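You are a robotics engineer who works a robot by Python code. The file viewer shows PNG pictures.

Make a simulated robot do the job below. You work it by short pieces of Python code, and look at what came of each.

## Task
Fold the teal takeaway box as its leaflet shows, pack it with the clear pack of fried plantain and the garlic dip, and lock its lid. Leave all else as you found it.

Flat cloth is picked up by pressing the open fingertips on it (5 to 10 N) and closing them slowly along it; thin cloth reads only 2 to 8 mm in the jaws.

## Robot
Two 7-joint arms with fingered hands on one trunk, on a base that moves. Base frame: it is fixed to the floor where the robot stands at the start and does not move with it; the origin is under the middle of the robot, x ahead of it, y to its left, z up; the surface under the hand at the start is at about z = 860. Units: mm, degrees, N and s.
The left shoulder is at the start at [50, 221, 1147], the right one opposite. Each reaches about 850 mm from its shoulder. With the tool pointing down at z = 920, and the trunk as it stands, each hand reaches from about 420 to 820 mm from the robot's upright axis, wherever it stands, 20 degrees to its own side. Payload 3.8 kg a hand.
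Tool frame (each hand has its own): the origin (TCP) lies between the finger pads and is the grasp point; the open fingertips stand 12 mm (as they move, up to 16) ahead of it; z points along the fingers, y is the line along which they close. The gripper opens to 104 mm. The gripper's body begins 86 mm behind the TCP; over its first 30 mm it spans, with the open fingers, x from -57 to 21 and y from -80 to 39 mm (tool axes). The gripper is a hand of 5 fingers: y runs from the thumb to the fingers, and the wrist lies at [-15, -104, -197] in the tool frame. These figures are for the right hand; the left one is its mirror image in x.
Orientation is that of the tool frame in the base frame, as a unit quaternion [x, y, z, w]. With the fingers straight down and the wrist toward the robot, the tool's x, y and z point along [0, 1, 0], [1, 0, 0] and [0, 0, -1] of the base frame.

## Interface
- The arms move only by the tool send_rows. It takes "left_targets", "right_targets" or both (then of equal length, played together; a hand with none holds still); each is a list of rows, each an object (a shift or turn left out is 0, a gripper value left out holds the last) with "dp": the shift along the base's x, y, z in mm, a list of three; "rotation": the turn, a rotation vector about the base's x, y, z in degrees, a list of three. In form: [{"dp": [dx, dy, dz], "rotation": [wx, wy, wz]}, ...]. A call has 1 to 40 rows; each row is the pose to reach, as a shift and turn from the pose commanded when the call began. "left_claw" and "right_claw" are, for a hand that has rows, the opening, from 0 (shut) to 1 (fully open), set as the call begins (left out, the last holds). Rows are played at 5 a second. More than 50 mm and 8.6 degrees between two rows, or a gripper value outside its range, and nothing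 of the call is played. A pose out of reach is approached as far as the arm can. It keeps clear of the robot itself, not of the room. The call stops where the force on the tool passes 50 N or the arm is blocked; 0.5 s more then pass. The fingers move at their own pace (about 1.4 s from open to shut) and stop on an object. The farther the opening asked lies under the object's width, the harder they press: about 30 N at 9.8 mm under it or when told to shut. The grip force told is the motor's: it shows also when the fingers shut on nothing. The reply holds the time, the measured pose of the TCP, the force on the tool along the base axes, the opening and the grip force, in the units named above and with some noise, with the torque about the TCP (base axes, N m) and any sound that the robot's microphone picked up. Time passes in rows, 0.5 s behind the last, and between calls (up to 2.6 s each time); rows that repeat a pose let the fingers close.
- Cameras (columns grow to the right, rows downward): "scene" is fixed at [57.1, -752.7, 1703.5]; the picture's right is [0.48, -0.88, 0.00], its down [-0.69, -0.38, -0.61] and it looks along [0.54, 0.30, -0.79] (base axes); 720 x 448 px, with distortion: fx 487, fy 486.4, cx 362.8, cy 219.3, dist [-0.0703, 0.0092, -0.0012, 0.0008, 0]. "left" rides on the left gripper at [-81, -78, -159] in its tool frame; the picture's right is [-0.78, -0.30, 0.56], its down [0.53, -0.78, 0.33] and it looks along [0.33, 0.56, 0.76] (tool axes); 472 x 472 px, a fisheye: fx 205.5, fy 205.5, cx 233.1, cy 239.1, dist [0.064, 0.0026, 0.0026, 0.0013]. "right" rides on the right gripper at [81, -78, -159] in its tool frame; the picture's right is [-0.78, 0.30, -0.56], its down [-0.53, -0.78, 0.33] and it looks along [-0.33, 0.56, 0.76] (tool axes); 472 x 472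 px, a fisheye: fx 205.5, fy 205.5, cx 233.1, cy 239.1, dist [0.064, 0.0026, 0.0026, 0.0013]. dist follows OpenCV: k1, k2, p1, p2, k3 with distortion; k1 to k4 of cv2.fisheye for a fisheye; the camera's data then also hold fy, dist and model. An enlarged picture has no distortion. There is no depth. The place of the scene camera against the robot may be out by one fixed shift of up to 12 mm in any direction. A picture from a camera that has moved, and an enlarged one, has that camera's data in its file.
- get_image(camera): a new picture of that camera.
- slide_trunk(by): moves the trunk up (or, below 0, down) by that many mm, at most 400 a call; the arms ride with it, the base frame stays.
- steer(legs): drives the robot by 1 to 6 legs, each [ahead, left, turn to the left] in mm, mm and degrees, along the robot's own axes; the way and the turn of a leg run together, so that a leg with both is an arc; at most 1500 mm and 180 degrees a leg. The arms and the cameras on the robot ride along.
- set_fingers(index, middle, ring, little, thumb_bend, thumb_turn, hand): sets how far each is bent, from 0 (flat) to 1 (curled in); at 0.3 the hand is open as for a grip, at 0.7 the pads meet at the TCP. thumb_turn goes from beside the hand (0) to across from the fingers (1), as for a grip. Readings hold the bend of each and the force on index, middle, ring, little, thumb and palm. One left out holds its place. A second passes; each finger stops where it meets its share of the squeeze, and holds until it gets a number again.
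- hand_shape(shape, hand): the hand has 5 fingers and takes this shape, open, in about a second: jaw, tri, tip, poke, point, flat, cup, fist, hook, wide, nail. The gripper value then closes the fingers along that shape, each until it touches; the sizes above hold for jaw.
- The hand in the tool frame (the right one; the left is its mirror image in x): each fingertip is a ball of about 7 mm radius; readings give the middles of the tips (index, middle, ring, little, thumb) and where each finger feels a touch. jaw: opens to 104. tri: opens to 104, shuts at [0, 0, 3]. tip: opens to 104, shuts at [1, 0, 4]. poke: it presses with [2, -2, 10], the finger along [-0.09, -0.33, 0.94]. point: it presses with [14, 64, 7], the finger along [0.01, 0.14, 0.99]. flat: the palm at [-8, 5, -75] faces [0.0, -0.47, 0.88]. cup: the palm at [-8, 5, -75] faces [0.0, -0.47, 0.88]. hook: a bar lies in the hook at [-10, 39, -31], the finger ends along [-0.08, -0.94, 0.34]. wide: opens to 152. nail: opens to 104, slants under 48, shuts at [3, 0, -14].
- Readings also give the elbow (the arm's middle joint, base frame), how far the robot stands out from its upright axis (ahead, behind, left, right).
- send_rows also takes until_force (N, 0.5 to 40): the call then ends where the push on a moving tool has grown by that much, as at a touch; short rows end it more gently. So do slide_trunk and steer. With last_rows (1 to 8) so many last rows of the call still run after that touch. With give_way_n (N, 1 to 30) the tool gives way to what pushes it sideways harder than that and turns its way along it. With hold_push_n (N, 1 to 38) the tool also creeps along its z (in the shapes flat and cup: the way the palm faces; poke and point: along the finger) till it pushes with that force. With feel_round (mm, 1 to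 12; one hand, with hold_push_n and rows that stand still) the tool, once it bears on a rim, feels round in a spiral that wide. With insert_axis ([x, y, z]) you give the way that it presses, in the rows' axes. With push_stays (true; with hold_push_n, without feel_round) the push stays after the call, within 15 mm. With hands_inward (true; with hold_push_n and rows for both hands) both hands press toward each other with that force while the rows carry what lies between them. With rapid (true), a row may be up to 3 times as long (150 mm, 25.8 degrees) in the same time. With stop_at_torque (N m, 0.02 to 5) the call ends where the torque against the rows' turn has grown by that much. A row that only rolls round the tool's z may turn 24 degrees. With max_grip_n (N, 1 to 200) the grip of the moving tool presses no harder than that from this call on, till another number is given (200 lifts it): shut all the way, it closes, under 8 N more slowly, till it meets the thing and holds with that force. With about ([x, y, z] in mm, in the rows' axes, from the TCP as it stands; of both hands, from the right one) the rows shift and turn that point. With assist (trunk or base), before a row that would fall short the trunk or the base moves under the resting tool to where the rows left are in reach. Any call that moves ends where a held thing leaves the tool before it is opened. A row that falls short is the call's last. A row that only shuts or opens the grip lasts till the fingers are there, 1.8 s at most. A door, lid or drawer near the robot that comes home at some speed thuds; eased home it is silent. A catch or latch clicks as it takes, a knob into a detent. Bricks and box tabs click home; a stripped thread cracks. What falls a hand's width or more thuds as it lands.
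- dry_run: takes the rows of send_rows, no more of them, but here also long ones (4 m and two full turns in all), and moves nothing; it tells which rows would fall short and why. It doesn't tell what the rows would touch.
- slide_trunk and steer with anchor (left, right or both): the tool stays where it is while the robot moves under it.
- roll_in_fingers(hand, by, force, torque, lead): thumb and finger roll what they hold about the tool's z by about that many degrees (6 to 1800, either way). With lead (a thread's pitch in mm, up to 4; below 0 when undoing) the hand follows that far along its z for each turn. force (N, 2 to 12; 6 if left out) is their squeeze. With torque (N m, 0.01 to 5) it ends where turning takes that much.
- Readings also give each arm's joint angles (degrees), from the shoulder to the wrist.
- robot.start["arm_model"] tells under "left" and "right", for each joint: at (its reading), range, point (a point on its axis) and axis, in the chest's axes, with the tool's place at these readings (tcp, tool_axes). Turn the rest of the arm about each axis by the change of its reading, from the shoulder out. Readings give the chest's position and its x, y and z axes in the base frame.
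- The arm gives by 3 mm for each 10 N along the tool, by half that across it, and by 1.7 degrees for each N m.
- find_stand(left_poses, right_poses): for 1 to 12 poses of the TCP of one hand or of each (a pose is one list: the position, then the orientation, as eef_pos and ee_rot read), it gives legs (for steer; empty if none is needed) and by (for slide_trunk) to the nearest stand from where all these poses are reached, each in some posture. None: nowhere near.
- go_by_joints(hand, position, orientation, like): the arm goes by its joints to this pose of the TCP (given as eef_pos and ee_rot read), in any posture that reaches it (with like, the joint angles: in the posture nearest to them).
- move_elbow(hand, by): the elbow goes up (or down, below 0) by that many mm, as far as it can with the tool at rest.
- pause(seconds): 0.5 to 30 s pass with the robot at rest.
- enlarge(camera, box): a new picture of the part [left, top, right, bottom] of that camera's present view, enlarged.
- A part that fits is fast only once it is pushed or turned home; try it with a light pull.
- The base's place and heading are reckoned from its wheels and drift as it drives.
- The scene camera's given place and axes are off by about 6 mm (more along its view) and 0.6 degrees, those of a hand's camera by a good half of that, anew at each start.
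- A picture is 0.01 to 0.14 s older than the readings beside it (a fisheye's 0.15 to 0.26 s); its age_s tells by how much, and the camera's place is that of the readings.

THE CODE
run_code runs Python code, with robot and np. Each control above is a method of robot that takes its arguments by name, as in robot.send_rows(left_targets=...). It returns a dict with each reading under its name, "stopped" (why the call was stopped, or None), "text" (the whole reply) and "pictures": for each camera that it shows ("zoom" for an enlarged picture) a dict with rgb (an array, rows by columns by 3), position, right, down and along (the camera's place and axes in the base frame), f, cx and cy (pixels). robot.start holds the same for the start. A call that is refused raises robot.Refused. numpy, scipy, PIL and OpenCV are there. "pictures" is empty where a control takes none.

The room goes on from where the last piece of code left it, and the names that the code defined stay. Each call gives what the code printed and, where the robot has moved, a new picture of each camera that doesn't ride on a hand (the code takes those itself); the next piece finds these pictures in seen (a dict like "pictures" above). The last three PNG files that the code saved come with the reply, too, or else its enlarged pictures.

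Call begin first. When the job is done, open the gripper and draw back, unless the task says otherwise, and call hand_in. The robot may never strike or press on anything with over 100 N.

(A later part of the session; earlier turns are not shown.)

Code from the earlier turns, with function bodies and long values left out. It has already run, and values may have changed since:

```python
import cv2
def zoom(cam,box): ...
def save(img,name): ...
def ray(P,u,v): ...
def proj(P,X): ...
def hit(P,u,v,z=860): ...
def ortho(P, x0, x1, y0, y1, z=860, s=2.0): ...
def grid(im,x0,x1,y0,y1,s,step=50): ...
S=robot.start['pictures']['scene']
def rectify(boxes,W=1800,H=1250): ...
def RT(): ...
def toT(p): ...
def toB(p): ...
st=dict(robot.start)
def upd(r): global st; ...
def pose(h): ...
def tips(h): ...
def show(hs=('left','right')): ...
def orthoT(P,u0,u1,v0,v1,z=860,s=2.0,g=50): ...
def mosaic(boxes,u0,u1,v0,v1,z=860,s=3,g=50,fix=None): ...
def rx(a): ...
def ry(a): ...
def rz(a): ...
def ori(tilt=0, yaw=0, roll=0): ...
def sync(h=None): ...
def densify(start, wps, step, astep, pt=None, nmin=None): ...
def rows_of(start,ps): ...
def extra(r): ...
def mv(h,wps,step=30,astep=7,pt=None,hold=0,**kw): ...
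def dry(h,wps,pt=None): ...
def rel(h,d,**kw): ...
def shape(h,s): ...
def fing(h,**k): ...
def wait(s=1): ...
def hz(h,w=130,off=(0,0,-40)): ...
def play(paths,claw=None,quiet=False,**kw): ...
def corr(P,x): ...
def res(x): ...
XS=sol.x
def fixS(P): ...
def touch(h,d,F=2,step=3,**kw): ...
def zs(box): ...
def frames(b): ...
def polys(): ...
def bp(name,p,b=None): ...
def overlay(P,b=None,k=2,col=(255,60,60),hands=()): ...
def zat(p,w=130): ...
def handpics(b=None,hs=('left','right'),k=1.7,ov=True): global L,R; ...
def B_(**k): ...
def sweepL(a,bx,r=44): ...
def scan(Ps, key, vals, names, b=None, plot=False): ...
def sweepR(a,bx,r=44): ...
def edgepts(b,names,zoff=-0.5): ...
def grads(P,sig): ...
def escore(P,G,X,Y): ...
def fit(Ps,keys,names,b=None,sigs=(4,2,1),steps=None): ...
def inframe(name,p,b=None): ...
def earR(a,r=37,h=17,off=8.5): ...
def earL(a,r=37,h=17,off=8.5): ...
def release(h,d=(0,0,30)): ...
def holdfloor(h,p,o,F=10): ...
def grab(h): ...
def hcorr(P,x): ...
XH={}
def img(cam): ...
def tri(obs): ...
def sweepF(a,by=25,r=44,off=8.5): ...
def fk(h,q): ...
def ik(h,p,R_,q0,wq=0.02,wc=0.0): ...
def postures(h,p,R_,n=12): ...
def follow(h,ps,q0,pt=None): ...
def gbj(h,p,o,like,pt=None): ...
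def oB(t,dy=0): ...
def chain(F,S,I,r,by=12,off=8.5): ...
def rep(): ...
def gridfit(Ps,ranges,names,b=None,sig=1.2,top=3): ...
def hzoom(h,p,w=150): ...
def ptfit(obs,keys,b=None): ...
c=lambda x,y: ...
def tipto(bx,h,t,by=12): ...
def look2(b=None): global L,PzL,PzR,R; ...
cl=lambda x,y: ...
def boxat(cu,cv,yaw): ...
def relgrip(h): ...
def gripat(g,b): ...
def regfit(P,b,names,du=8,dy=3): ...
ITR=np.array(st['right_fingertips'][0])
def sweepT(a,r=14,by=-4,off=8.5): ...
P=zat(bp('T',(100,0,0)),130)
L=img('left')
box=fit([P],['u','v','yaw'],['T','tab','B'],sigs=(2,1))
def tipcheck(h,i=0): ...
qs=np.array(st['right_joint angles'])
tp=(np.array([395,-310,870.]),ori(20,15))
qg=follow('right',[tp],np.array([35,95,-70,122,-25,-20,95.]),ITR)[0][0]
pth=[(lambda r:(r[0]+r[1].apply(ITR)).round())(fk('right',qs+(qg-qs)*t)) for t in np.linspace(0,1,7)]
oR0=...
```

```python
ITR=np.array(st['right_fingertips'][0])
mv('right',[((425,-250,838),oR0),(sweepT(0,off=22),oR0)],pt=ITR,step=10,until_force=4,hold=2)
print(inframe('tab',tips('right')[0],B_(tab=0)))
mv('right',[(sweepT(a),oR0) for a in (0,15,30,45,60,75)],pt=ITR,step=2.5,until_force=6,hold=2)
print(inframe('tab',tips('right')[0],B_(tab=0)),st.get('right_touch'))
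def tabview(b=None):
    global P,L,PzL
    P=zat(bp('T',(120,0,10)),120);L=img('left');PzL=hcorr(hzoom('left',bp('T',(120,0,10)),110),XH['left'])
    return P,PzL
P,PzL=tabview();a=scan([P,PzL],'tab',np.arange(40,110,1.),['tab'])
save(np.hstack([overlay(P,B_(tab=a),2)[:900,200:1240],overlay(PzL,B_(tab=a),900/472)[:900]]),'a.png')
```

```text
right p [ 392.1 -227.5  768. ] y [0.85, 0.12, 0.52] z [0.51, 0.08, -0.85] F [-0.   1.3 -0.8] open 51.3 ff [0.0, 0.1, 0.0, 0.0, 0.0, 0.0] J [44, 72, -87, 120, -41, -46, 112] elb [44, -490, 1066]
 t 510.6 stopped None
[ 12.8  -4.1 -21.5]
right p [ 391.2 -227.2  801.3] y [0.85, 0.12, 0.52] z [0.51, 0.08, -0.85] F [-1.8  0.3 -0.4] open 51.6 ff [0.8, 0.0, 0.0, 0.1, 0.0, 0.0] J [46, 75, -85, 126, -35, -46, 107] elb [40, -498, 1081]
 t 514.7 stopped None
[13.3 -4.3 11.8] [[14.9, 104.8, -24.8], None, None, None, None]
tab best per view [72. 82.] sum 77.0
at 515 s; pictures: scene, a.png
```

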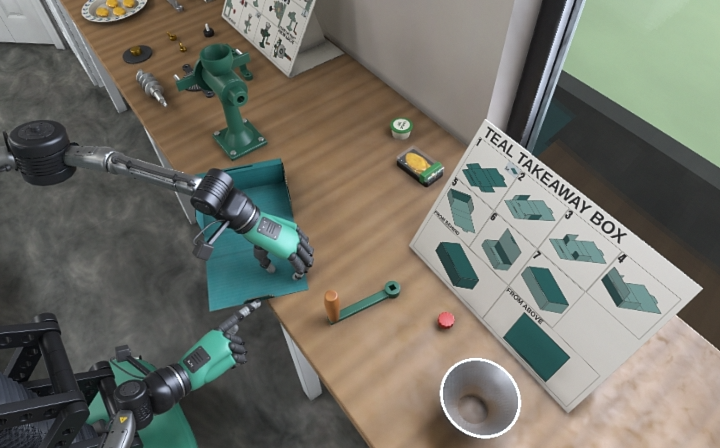

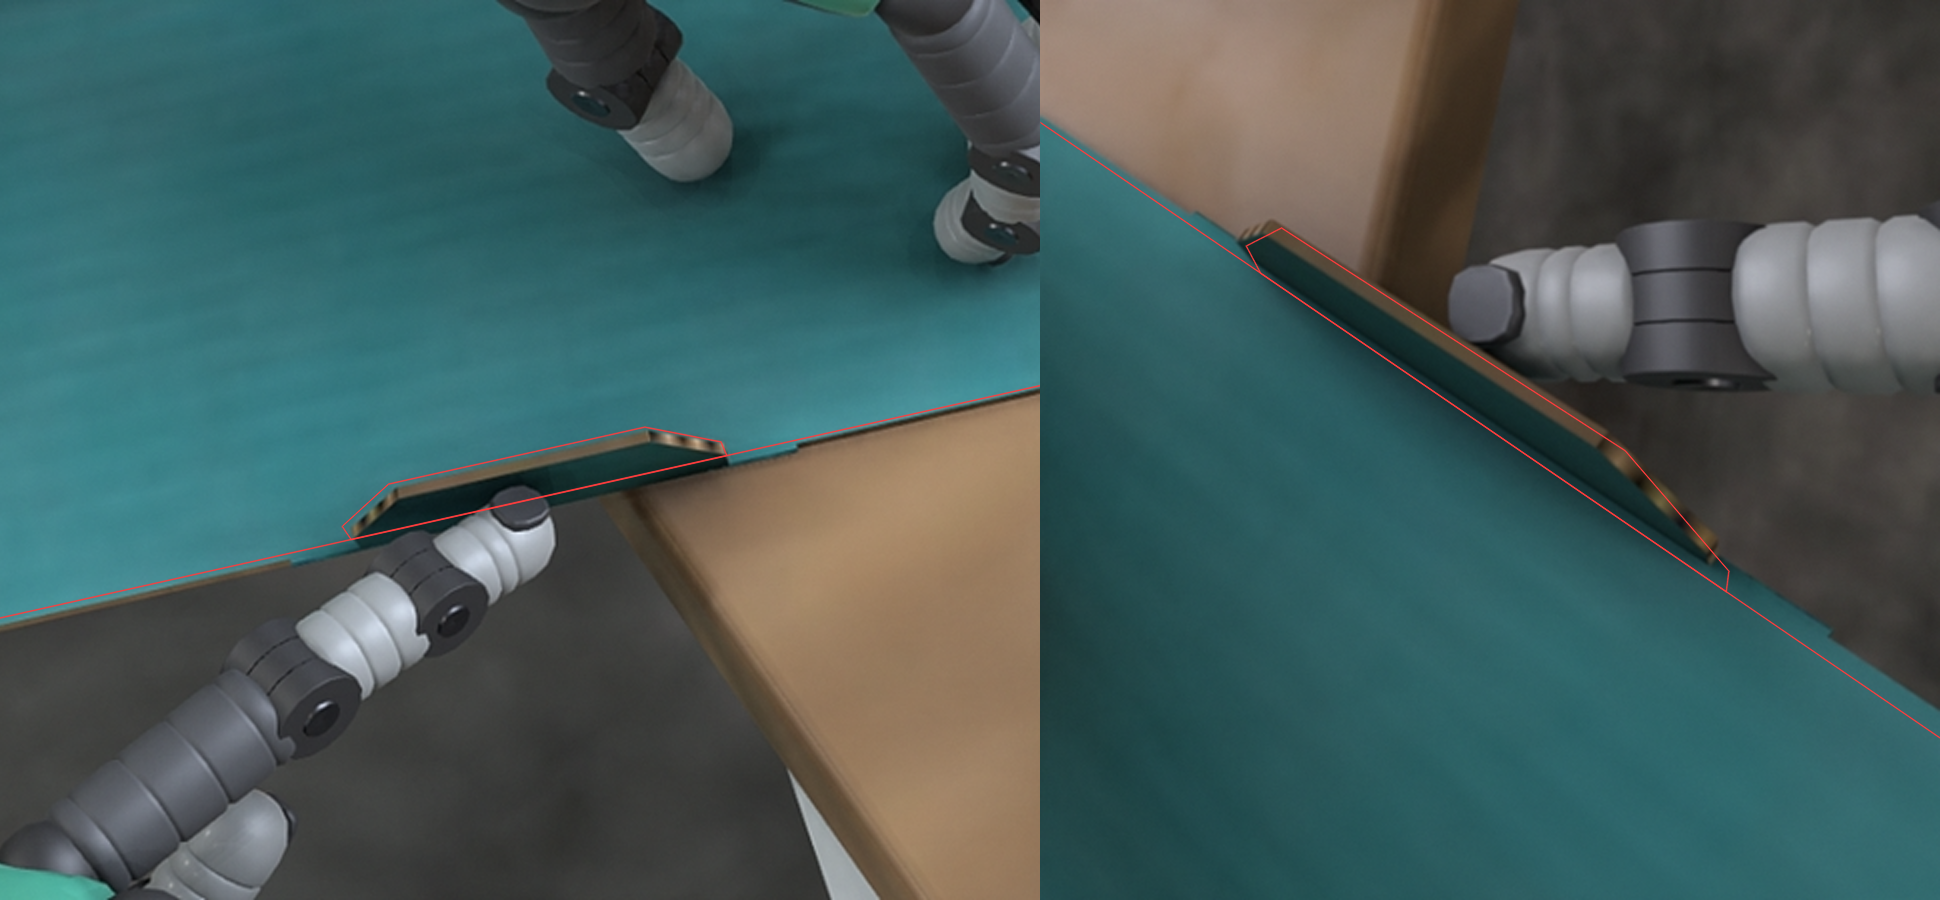

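```python
d=rz(box['yaw']).apply([1.5,0,0]);box['u']+=d[0];box['v']+=d[1]
oR1=ori(3,10)
mv('right',[(sweepT(55),oR0),(sweepT(30,r=15,off=11),oR0),(sweepT(25,r=17,off=11),oR1)],pt=ITR,step=4,astep=4,until_force=6,hold=1)
mv('right',[(sweepT(a,r=14.5),oR1) for a in (40,55,70,85,100,112,124)],pt=ITR,step=2.5,until_force=6,hold=3)
print(inframe('tab',tips('right')[0],B_(tab=0)),inframe('tab',sweepT(124,r=14.5),B_(tab=0)),st.get('right_touch'))
P,PzL=tabview();a=scan([P,PzL],'tab',np.arange(90,150,1.),['tab'])
im1=np.hstack([overlay(P,B_(tab=a),2)[200:800,200:1240],overlay(PzL,B_(tab=a),900/472)[150:750]])
mv('right',[(sweepT(a_,r=14.5),oR1) for a_ in (110,95,80,60)]+[(sweepT(50,r=20,off=25),oR1)],pt=ITR,step=4,hold=2)
P,PzL=tabview();a=scan([P,PzL],'tab',np.arange(50,120,1.),['tab'])
im2=np.hstack([overlay(P,B_(tab=a),2)[200:800,200:1240],overlay(PzL,B_(tab=a),900/472)[150:750]])
save(np.vstack([im1,im2]),'a.png')
```

```text
right p [ 364.3 -241.3  827.4] y [0.98, 0.17, 0.06] z [0.06, 0.01, -1.0] F [ 0.2 -0.  -0.9] open 50.1 ff [0.1, 0.0, 0.0, 0.0, 0.0, 0.0] J [62, 80, -82, 131, 32, -48, 60] elb [38, -507, 1114]
 t 519.7 stopped None
right p [ 372.4 -221.6  849.4] y [0.98, 0.17, 0.06] z [0.06, 0.02, -1.0] F [0.1 1.3 2.7] open 52.5 ff [3.1, 0.1, 0.0, 0.0, 0.0, 0.0] J [64, 77, -80, 132, 35, -53, 60] elb [52, -504, 1110]
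 t 523.8 stopped None
[-3.2 -4.3 22.4] [-1.1 -4.  16.8] [[17.3, 105.6, -26.7], None, None, None, None]
tab best per view [119.  91.] sum 116.0
right p [ 359.8 -252.9  829.7] y [0.98, 0.17, 0.06] z [0.06, 0.01, -1.0] F [-0.2  0.1  0.6] open 52.4 ff [0.1, 0.1, 0.0, 0.1, 0.0, 0.0] J [62, 82, -81, 132, 33, -46, 59] elb [28, -510, 1126]
 t 527.7 stopped None
tab best per view [64. 93.] sum 64.0
at 528 s; pictures: scene, a.png
```

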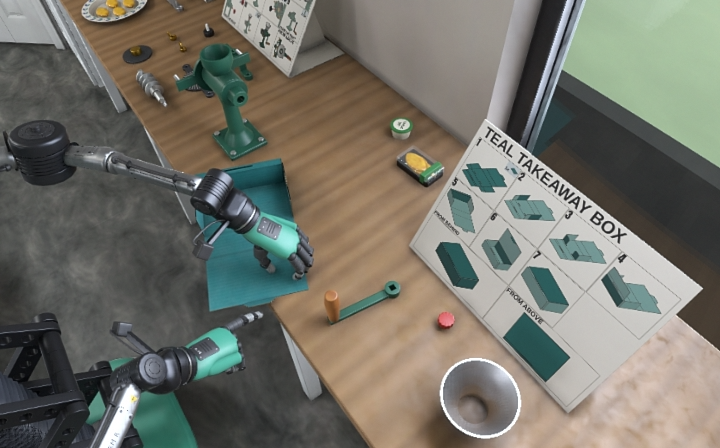

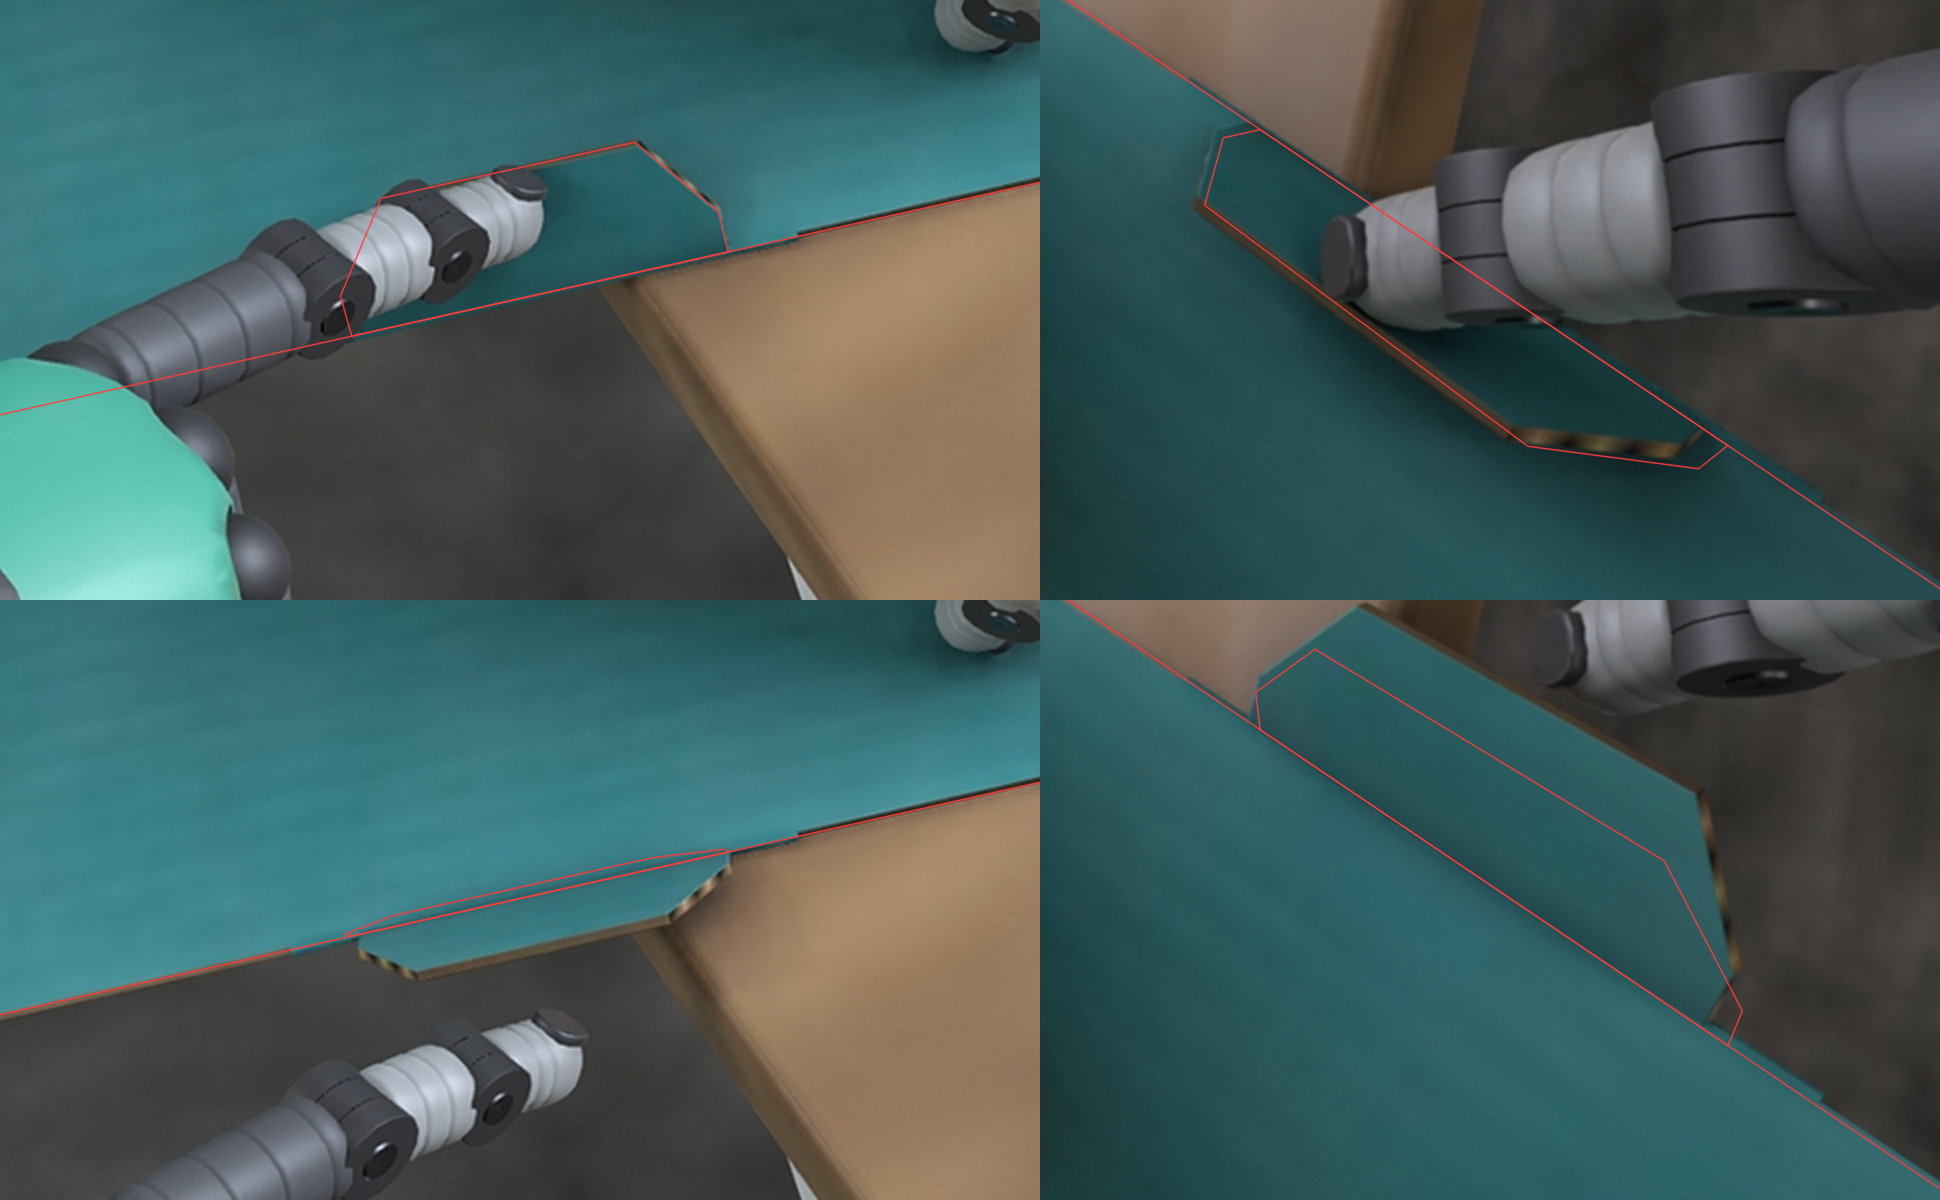

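```python
def fan(P,k,angs,key='tab',pts=((24.5,20.3,0),(24.5,32,0)),b=None):
    im=cv2.resize(np.ascontiguousarray(P['rgb']),None,fx=k,fy=k,interpolation=cv2.INTER_CUBIC)
    for a in angs:
        bb=dict(b or box);bb[key]=a
        uv=((proj(P,toB([bp(key,p,bb) for p in pts]))+.5)*k).astype(int)
        cv2.line(im,tuple(uv[0].tolist()),tuple(uv[1].tolist()),(255,60,60),1,cv2.LINE_AA);cv2.putText(im,str(a),tuple((uv[1]+[3,3]).tolist()),0,0.35,(255,255,0),1)
    return im
def tabshot():
    P=zat(bp('T',(120,0,10)),120);im=fan(P,2,range(20,161,10))
    c=(proj(P,toB(bp('T',(120,5,12))))[0]*2).astype(int)
    return im[c[1]-200:c[1]+200,c[0]-300:c[0]+300]
ims=[]
mv('right',[(sweepT(20,r=17,off=12),oR1)],pt=ITR,step=4,quiet=True)
for seq in [(35,50,65,80,95),(105,115,125,132),(118,),(104,),(90,),(70,)]:
    mv('right',[(sweepT(a,r=13.5),oR1) for a in seq],pt=ITR,step=2.5,until_force=7,hold=2,quiet=True)
    print(seq[-1],inframe('tab',tips('right')[0],B_(tab=0)),toT(st['right_contact_force']),st['right_finger forces'][0])
    ims.append(tabshot())
save(np.vstack([np.hstack(ims[:3]),np.hstack(ims[3:])]),'a.png')
```

```text
95 [ 9.4 -5.4 12.5] [-0.9 -1.   0.9] 1.1
132 [-2.  -5.5 16.3] [ 1.1 -0.7  1.3] 1.4
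118 [ 2.3 -4.4 17.8] [-0.3 -1.1  0.3] 0.8
104 [ 5.5 -3.4 15.6] [-0.7 -0.7 -0.3] 0.7
90 [10.1 -4.4 12.6] [-0.4  0.   0.3] 0.2
70 [15.6 -4.1  9.5] [-0.4  0.1  0.3] 0.1
at 539 s; pictures: scene, a.png
```

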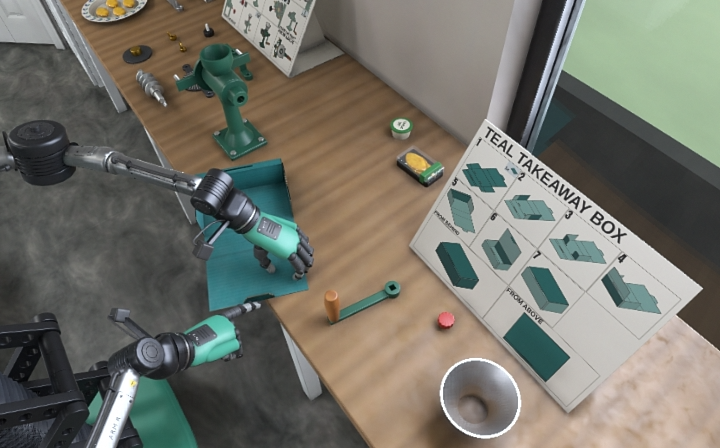

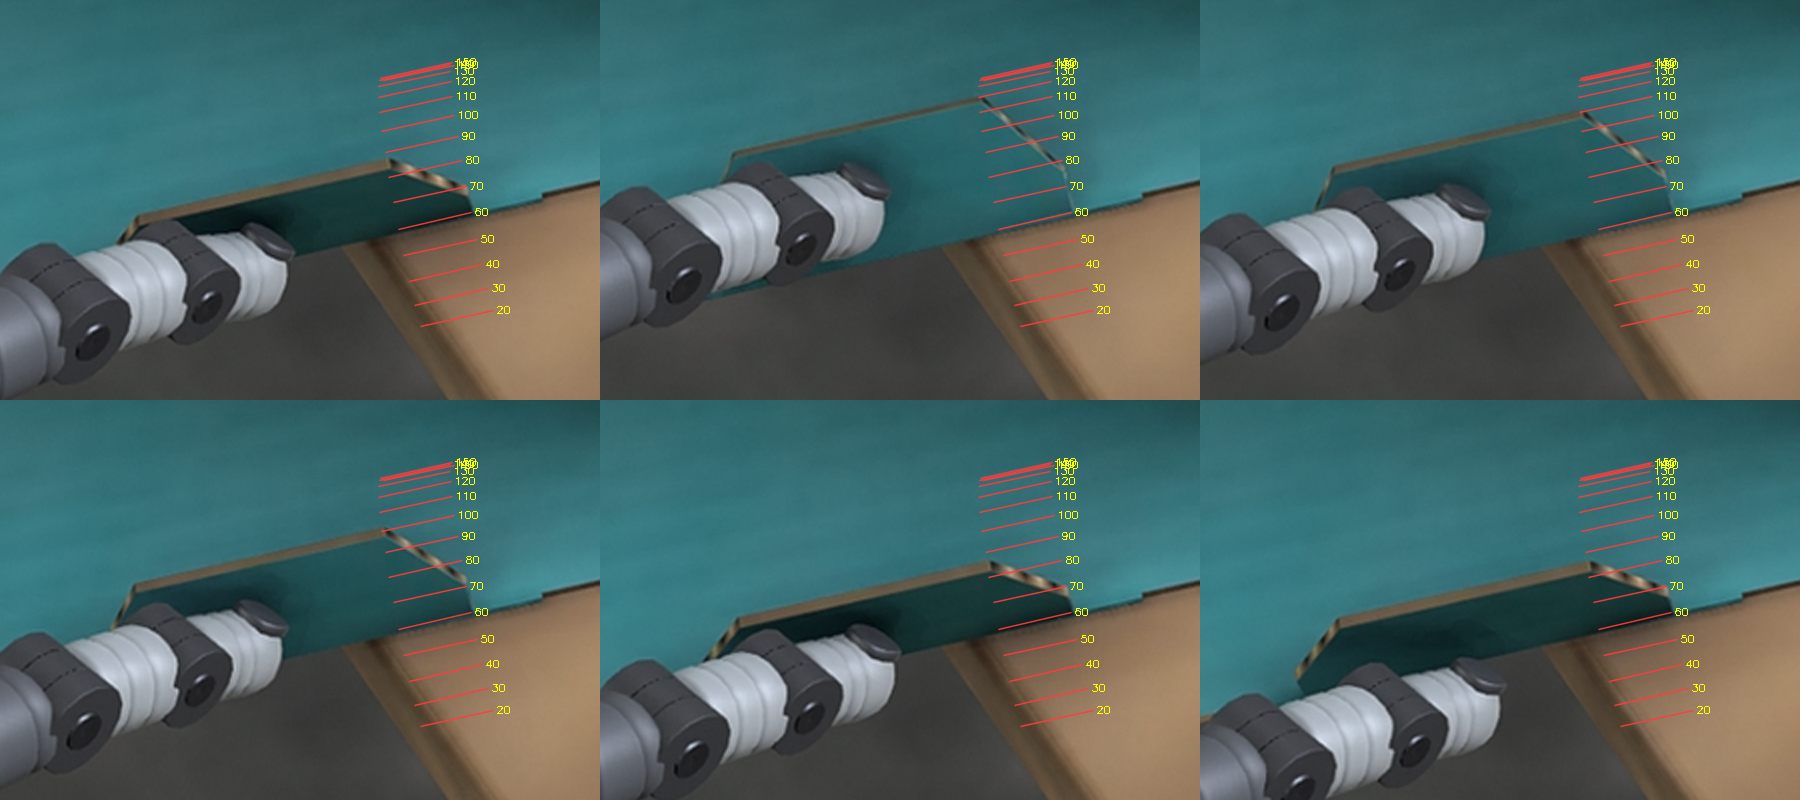

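```python
ims=[]
for seq,r_ in [((85,100,115,125,135,141),13.5),((130,118),13.5),((104,),13.5),((90,),13.0),((70,),13.0)]:
    mv('right',[(sweepT(a,r=r_),oR1) for a in seq],pt=ITR,step=2,until_force=7,hold=2,quiet=True)
    print(seq[-1],inframe('tab',tips('right')[0],B_(tab=0)),toT(st['right_contact_force']),st['right_finger forces'][0])
    ims.append(tabshot())
mv('right',[(sweepT(50,r=20,off=25),oR1)],pt=ITR,step=5,hold=1,quiet=True);ims.append(tabshot())
save(np.vstack([np.hstack(ims[:3]),np.hstack(ims[3:])]),'a.png')
```

```text
141 [-2.7 -0.9 17.6] [-0.4 -0.8  0.8] 0.7
118 [ 0.7 -5.5 15.7] [0.6 0.3 0.2] 0.9
104 [ 4.6 -3.7 13.2] [-1.  -0.7  0.2] 0.5
90 [10.7 -4.  11.7] [0.2 0.3 1. ] 0.0
70 [12.6 -2.3  8. ] [-0.   1.  -0.5] 0.1
at 550 s; pictures: scene, a.png
```

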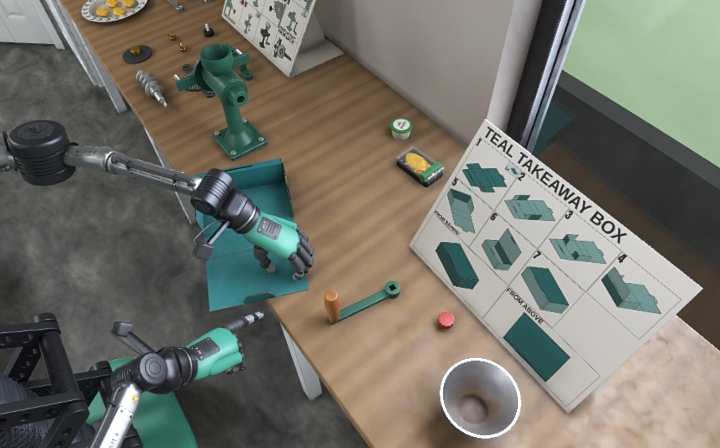

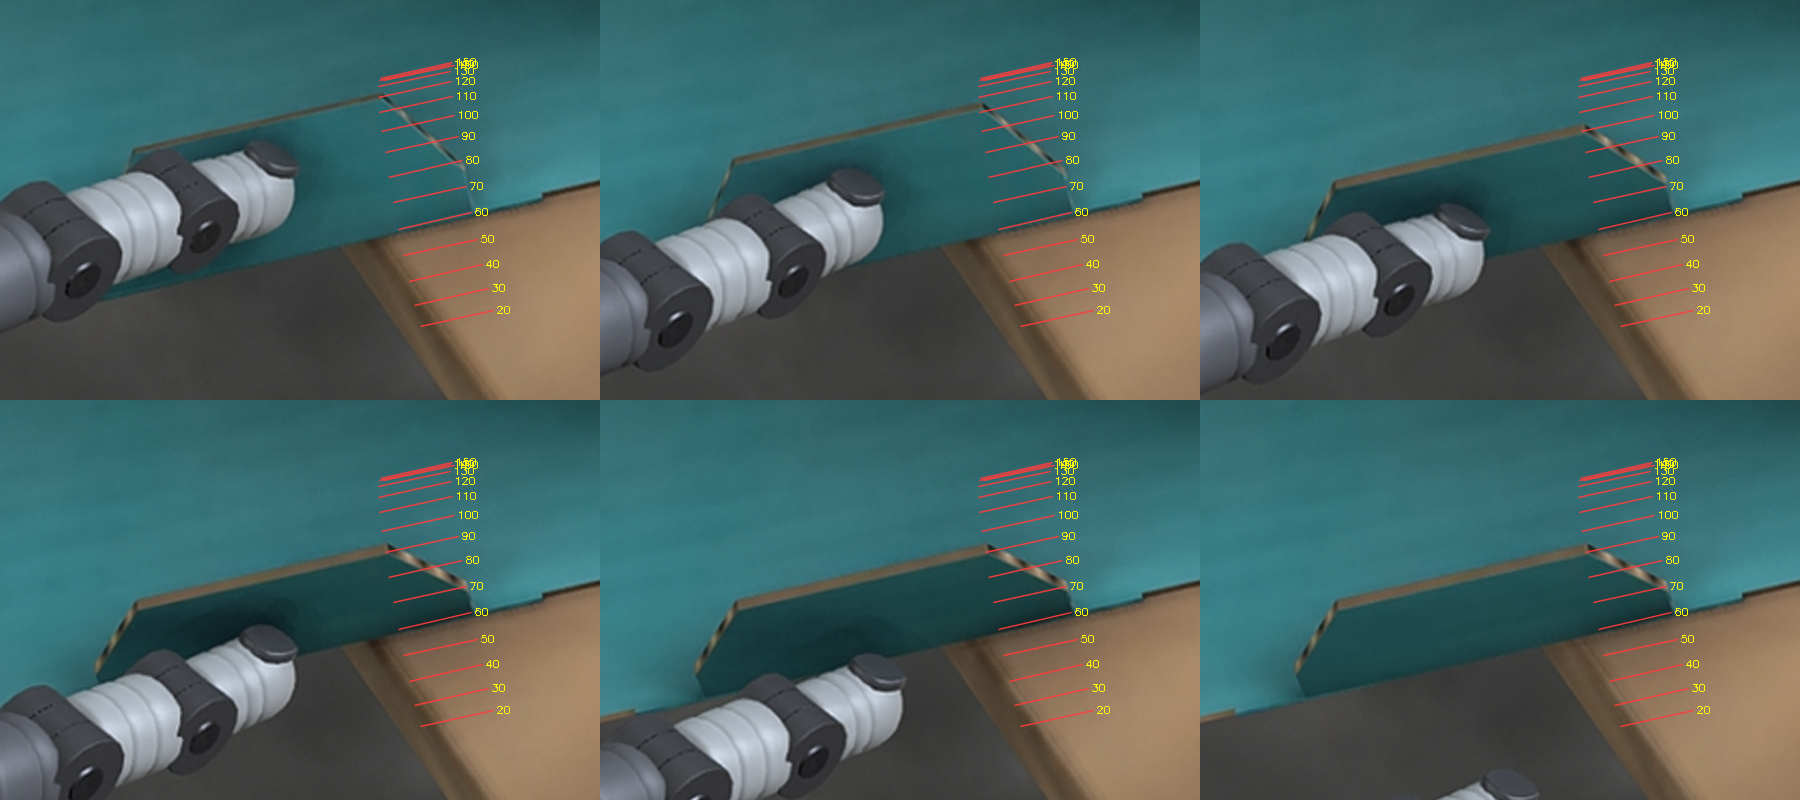

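```python
box['tab']=93
L=img('left');R=img('right')
PzL=hcorr(hzoom('left',bp('T',(120,0,10)),100),XH['left'])
PzR=hcorr(hzoom('right',bp('T',(120,0,10)),50),XH['right'])
print(inframe('tab',toT(PzL['position']),B_(tab=0)),inframe('tab',toT(PzR['position']),B_(tab=0)))
save(np.vstack([np.hstack([overlay(PzL,None,1.9),overlay(PzR,None,1.9)]),np.hstack([cv2.resize(q['rgb'],(897,897),interpolation=cv2.INTER_CUBIC) for q in (PzL,PzR)])]),'a.png')
```

```text
[ -1.3 -48.  166.4] [  73.2 -194.1  119.1]
at 550 s; pictures: a.png
```

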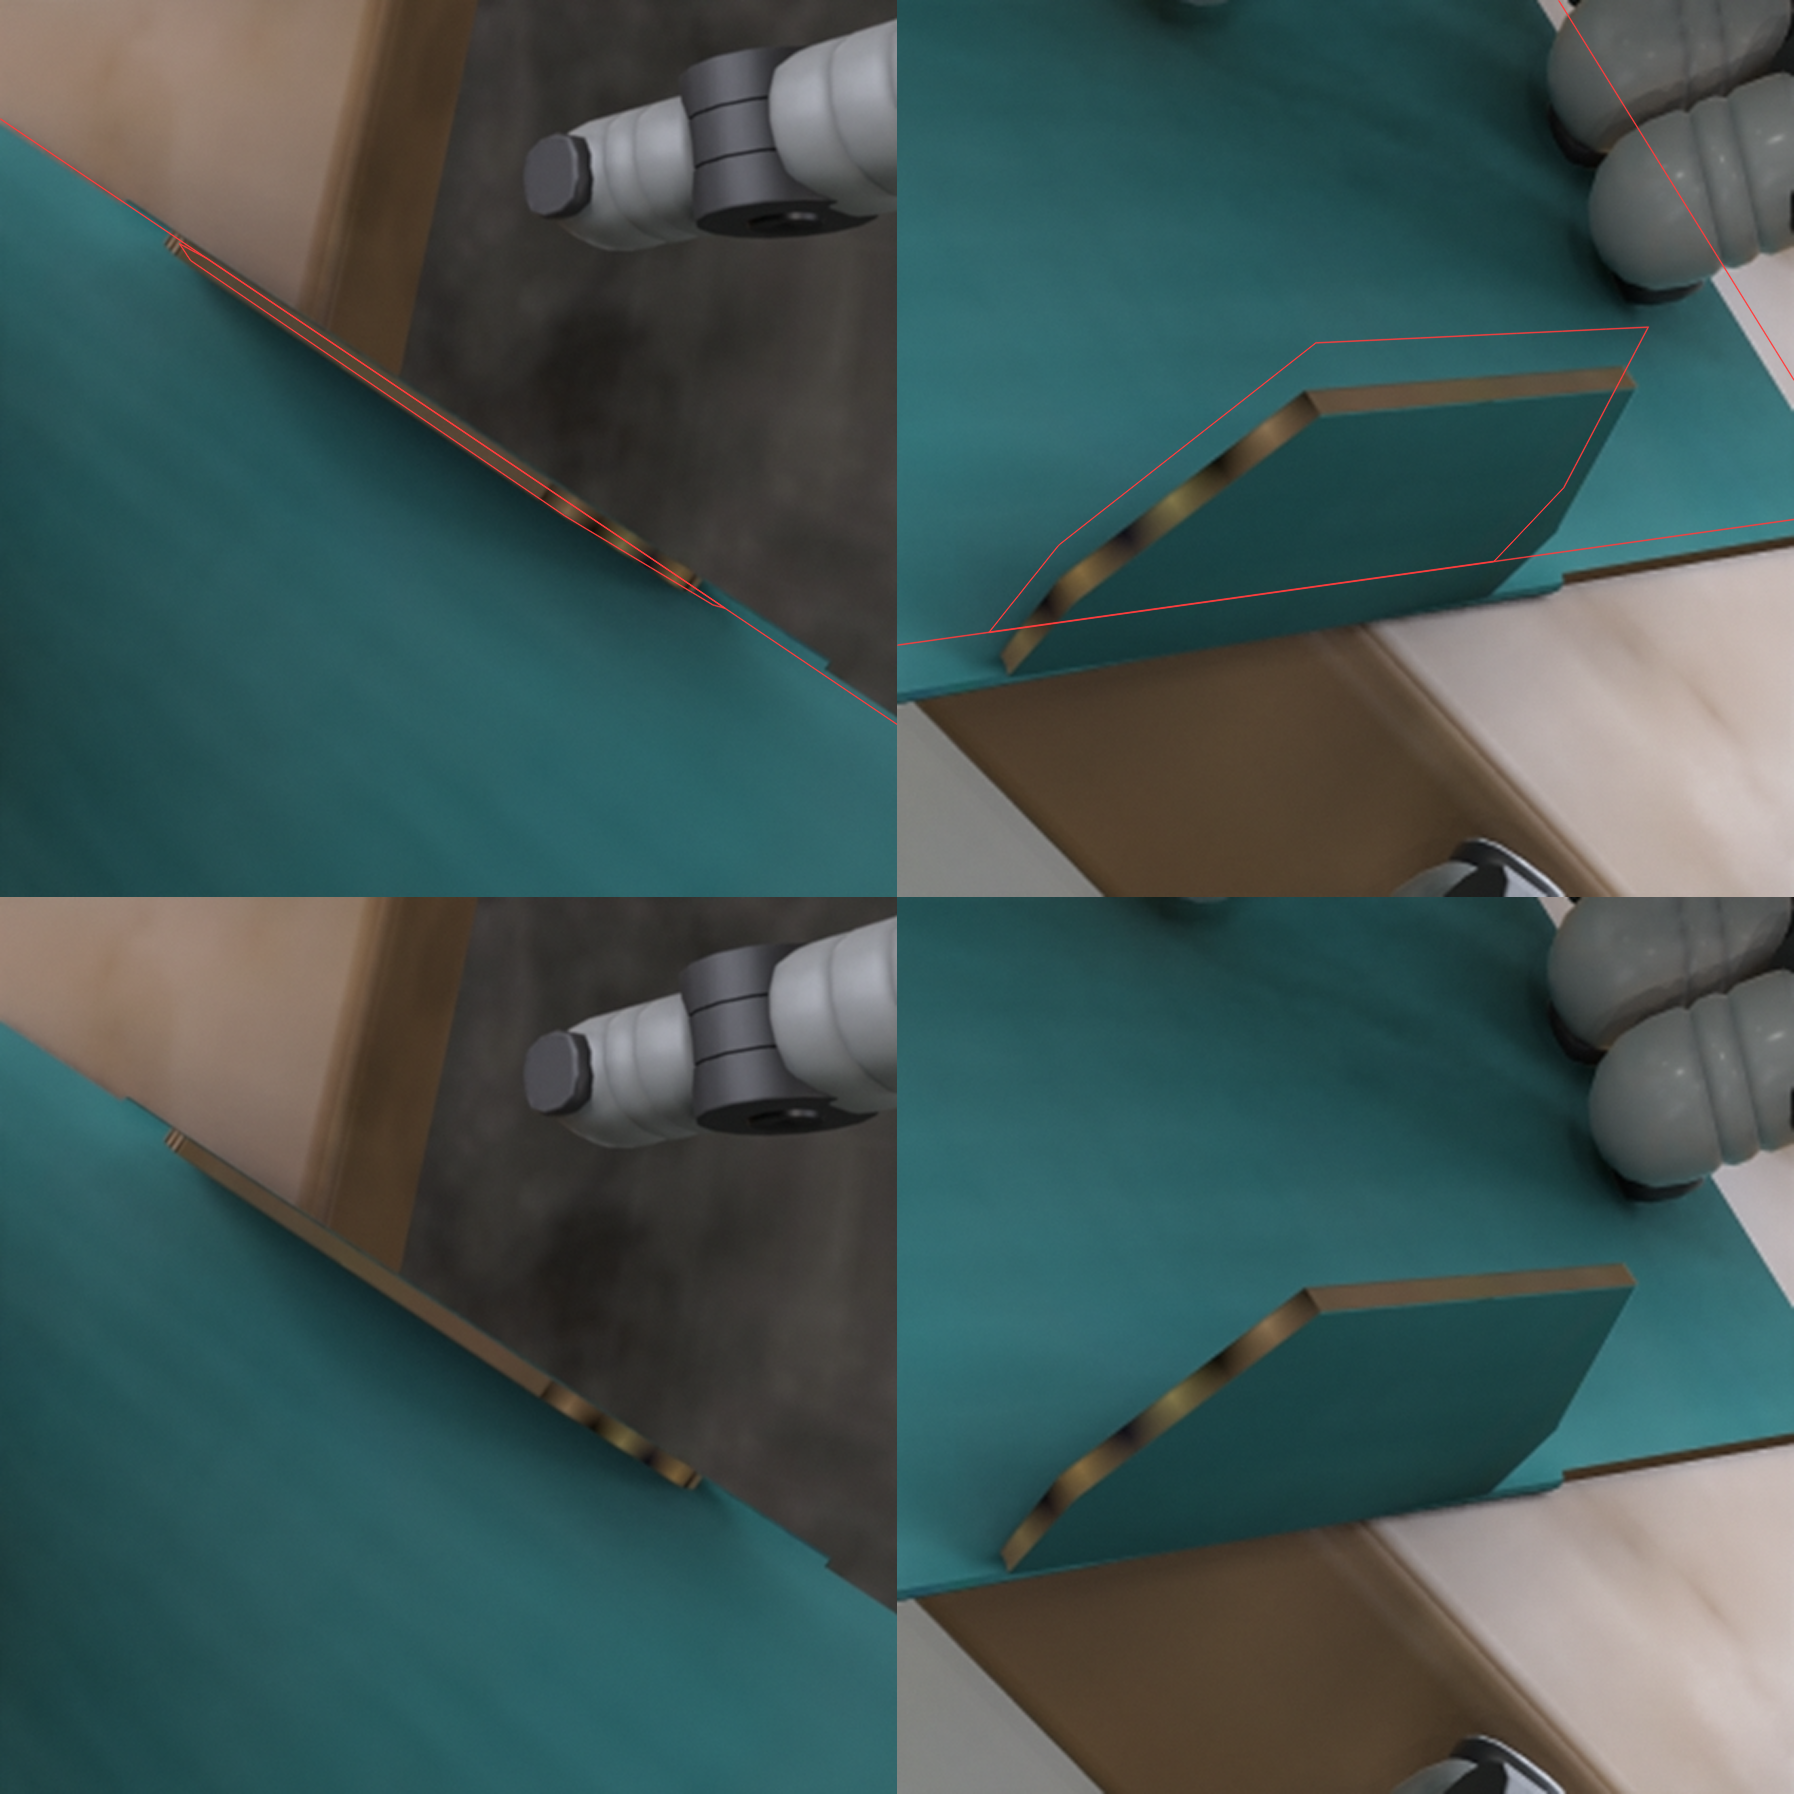

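```python
box['tab']=92
mv('right',[((380,-270,880),ori(15,10))],pt=ITR,step=15,quiet=True)
release('left',(0,0,110))
P=zat(bp('floor',(150,0,10)),260);box=fit([P],['u','v','yaw'],['B','T','L','R','S'],sigs=(2,1))
pH=bp('floor',(64,-25,0));oH=ori(0,-58)
mv('left',[(pH+[0,0,120],oH)],quiet=True)
holdfloor('left',pH,oH,F=16)
print([inframe('floor',t).round().tolist() for t in tips('left')])
def sweepB(a,r=46,by=-72,off=8.8): return bp('B',(r,by,-off),B_(B=a))
oR0=ori(31,5)
way=[((350,-250,830),oR0),((345,-100,825),oR0),(sweepB(0,off=30),oR0)]
print(sweepB(0))
dry('right',way+[(sweepB(a),oR0) for a in (0,45,90)],pt=ITR)
```

```text
!! off target left [-0.1 -0.2 -6.8]
{'u': 590.7, 'v': 86.7, 'yaw': -113.3} 10.1
  >> stopped in row 8 (left hand): the force on the tool changed by as much as was asked; the commanded pose now lies on the row's line, as far along as the tool got
left p [545.4  39.2 874.2] y [0.53, -0.85, -0.0] z [-0.01, -0.0, -1.0] F [-0.4 -0.1  1. ] open 42.6 ff [0.0, 0.1, 0.0, 0.1, 1.2, 0.0] J [78, 33, -76, 77, 84, -54, -17] elb [248, 344, 1080]
 t 561.3 stopped None
  tips [[555.2, 13.0, 870.1], [568.8, 21.5, 869.8], [529.7, 64.0, 871.0]] stopped in row 8 (left hand): the force on the tool changed by as much as was asked; the commanded pose now lies on the row's line, as far along as the tool got
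left p [542.8  36.4 873.8] y [0.53, -0.85, 0.0] z [-0.0, -0.01, -1.0] F [-1.7  1.4 16.1] open 42.8 ff [3.7, 2.3, 0.0, 0.1, 9.8, 0.0] J [78, 32, -76, 77, 84, -54, -17] elb [247, 343, 1079]
 t 563.2 stopped None
[[85.0, -5.0, 9.0], [72.0, 4.0, 9.0], [58.0, 16.0, 12.0], [47.0, 26.0, 25.0], [49.0, -48.0, 9.0]]
[455.8 -44.6 852.2]
every row is in reach
right fingertips at the last pose, as now bent (base frame): [[424.0, -203.0, 907.0], [318.0, -189.0, 880.0], [307.0, -202.0, 884.0], [301.0, -213.0, 887.0], [372.0, -179.0, 875.0]]
at 563 s; pictures: scene, 554_zoom.png
```

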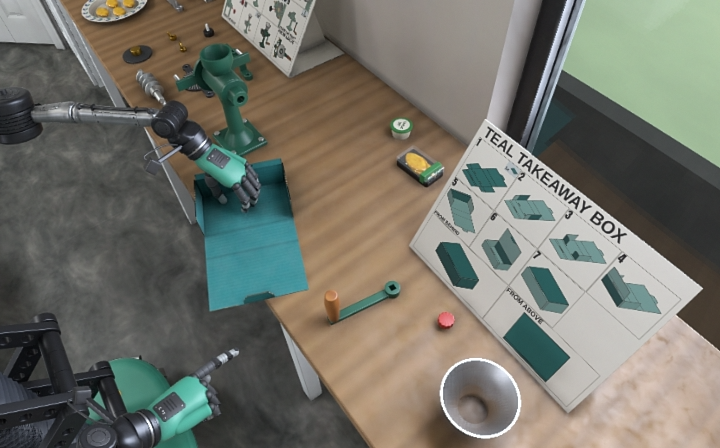

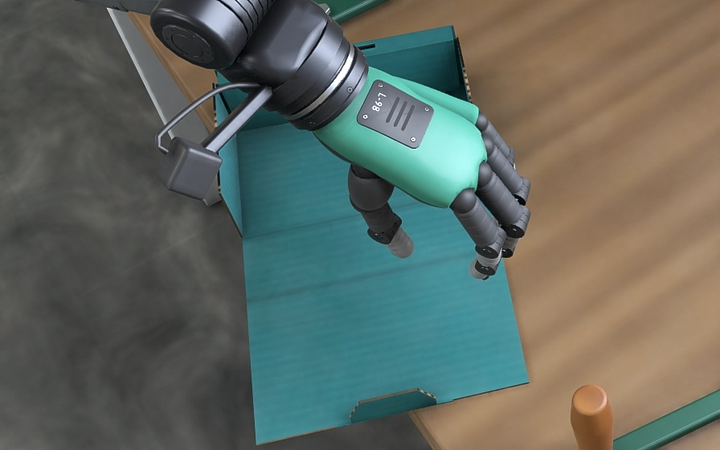

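```python
mv('right',way,pt=ITR,step=15,until_force=4,hold=1)
print(inframe('B',tips('right')[0]))
mv('right',[(sweepB(a),oR0) for a in range(0,61,10)],pt=ITR,step=5,until_force=7,hold=2)
print(inframe('B',tips('right')[0],B_(B=60)),st.get('right_touch'));show('left')
P=zat(bp('floor',(150,0,60)),260);a=scan([P],'B',np.arange(45,80,1.),['B','T'])
save(overlay(P,B_(B=a)),'a.png')
```

```text
right p [387.7 -63.1 759.1] y [0.85, 0.08, 0.52] z [0.52, 0.05, -0.85] F [-0.5 -0.8  0.4] open 50.9 ff [0.0, 0.1, 0.0, 0.0, 0.0, 0.0] J [54, 41, -100, 115, -31, -73, 102] elb [145, -397, 990]
 t 578.0 stopped None
[ 46.3 -72.9 -30.9]
right p [393.4 -48.  824.3] y [0.85, 0.08, 0.52] z [0.52, 0.05, -0.85] F [-0.8 -1.  -1.7] open 48.3 ff [1.6, 0.0, 0.0, 0.0, 0.1, 0.1] J [58, 42, -96, 124, -22, -77, 95] elb [155, -401, 1006]
 t 582.3 stopped None
[ 42.2 -72.9 -12.6] [[15.9, 100.6, -19.8], None, None, None, None]
left p [542.9  36.5 874.1] y [0.53, -0.85, 0.0] z [-0.0, -0.0, -1.0] F [-0.4  2.1 16.9] open 42.0 ff [2.5, 1.4, 0.1, 0.0, 12.3, 0.0] J [78, 32, -76, 77, 84, -54, -17] elb [250, 343, 1082]
 t 582.3 stopped None
B best per view [65.] sum 65.0
at 582 s; pictures: scene, a.png
```

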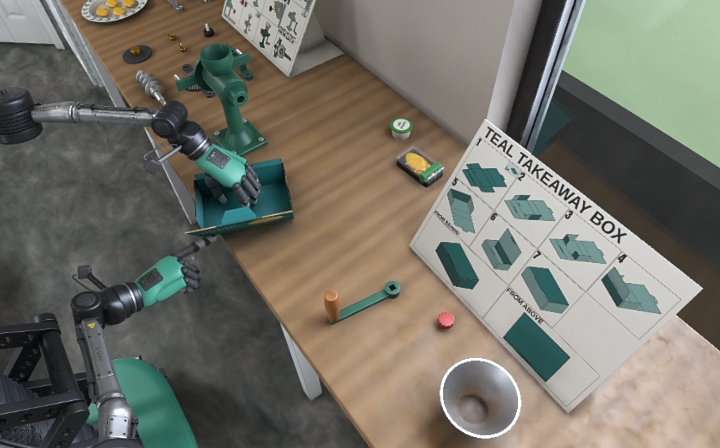

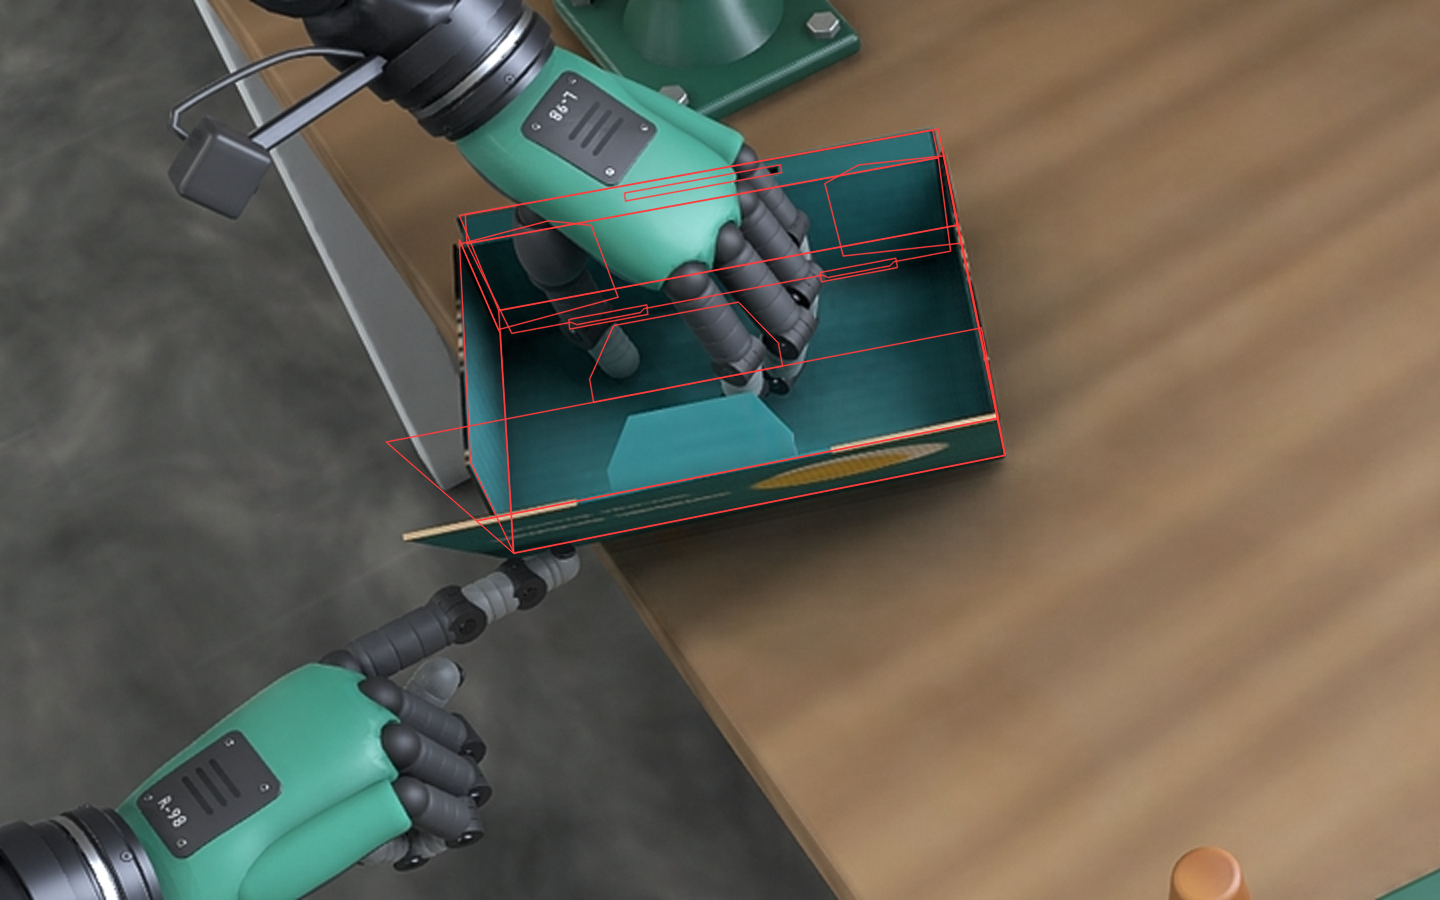

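```python
mv('right',[(sweepB(a,r=45),oR0) for a in (70,80,90,100)],pt=ITR,step=3,until_force=5,hold=3)
print(inframe('floor',tips('right')[0]),st.get('right_touch'));show('left')
P=zat(bp('floor',(120,0,80)),260);a=scan([P],'B',np.arange(75,110,1.),['B','T','tab'])
im1=overlay(P,B_(B=a),1.3);hp=handpics(B_(B=a),k=1.98)
save(np.vstack([np.hstack([im1,cv2.resize(P['rgb'],None,fx=1.3,fy=1.3)])[:,:1860],hp[:,:1860]]),'a.png')
```

```text
>> stopped in row 12 (right hand): the force on the tool changed by as much as was asked; the commanded pose now lies on the row's line, as far along as the tool got
right p [401.7 -26.  834.6] y [0.85, 0.07, 0.53] z [0.52, 0.06, -0.85] F [-1.4 -3.5  0.5] open 50.3 ff [4.0, 0.0, 0.0, 0.0, 0.0, 0.0] J [59, 37, -95, 122, -20, -80, 94] elb [172, -382, 1003]
 t 585.3 stopped stopped in row 12 (right hand): the force on the tool changed by as much as was asked; the commanded pose now lies on the row's line, as far along as the tool got
[136.6 -73.7  44.4] [[16.4, 103.6, -23.6], None, None, None, None]
left p [544.4  36.6 874.6] y [0.53, -0.85, 0.0] z [0.0, -0.0, -1.0] F [ 0.2  0.2 17. ] open 38.8 ff [6.2, 0.0, 0.0, 0.1, 10.5, 0.0] J [78, 32, -76, 77, 84, -54, -17] elb [250, 343, 1082]
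 t 585.3 stopped stopped in row 12 (right hand): the force on the tool changed by as much as was asked; the commanded pose now lies on the row's line, as far along as the tool got
B best per view [89.] sum 89.0
at 585 s; pictures: scene, a.png
```

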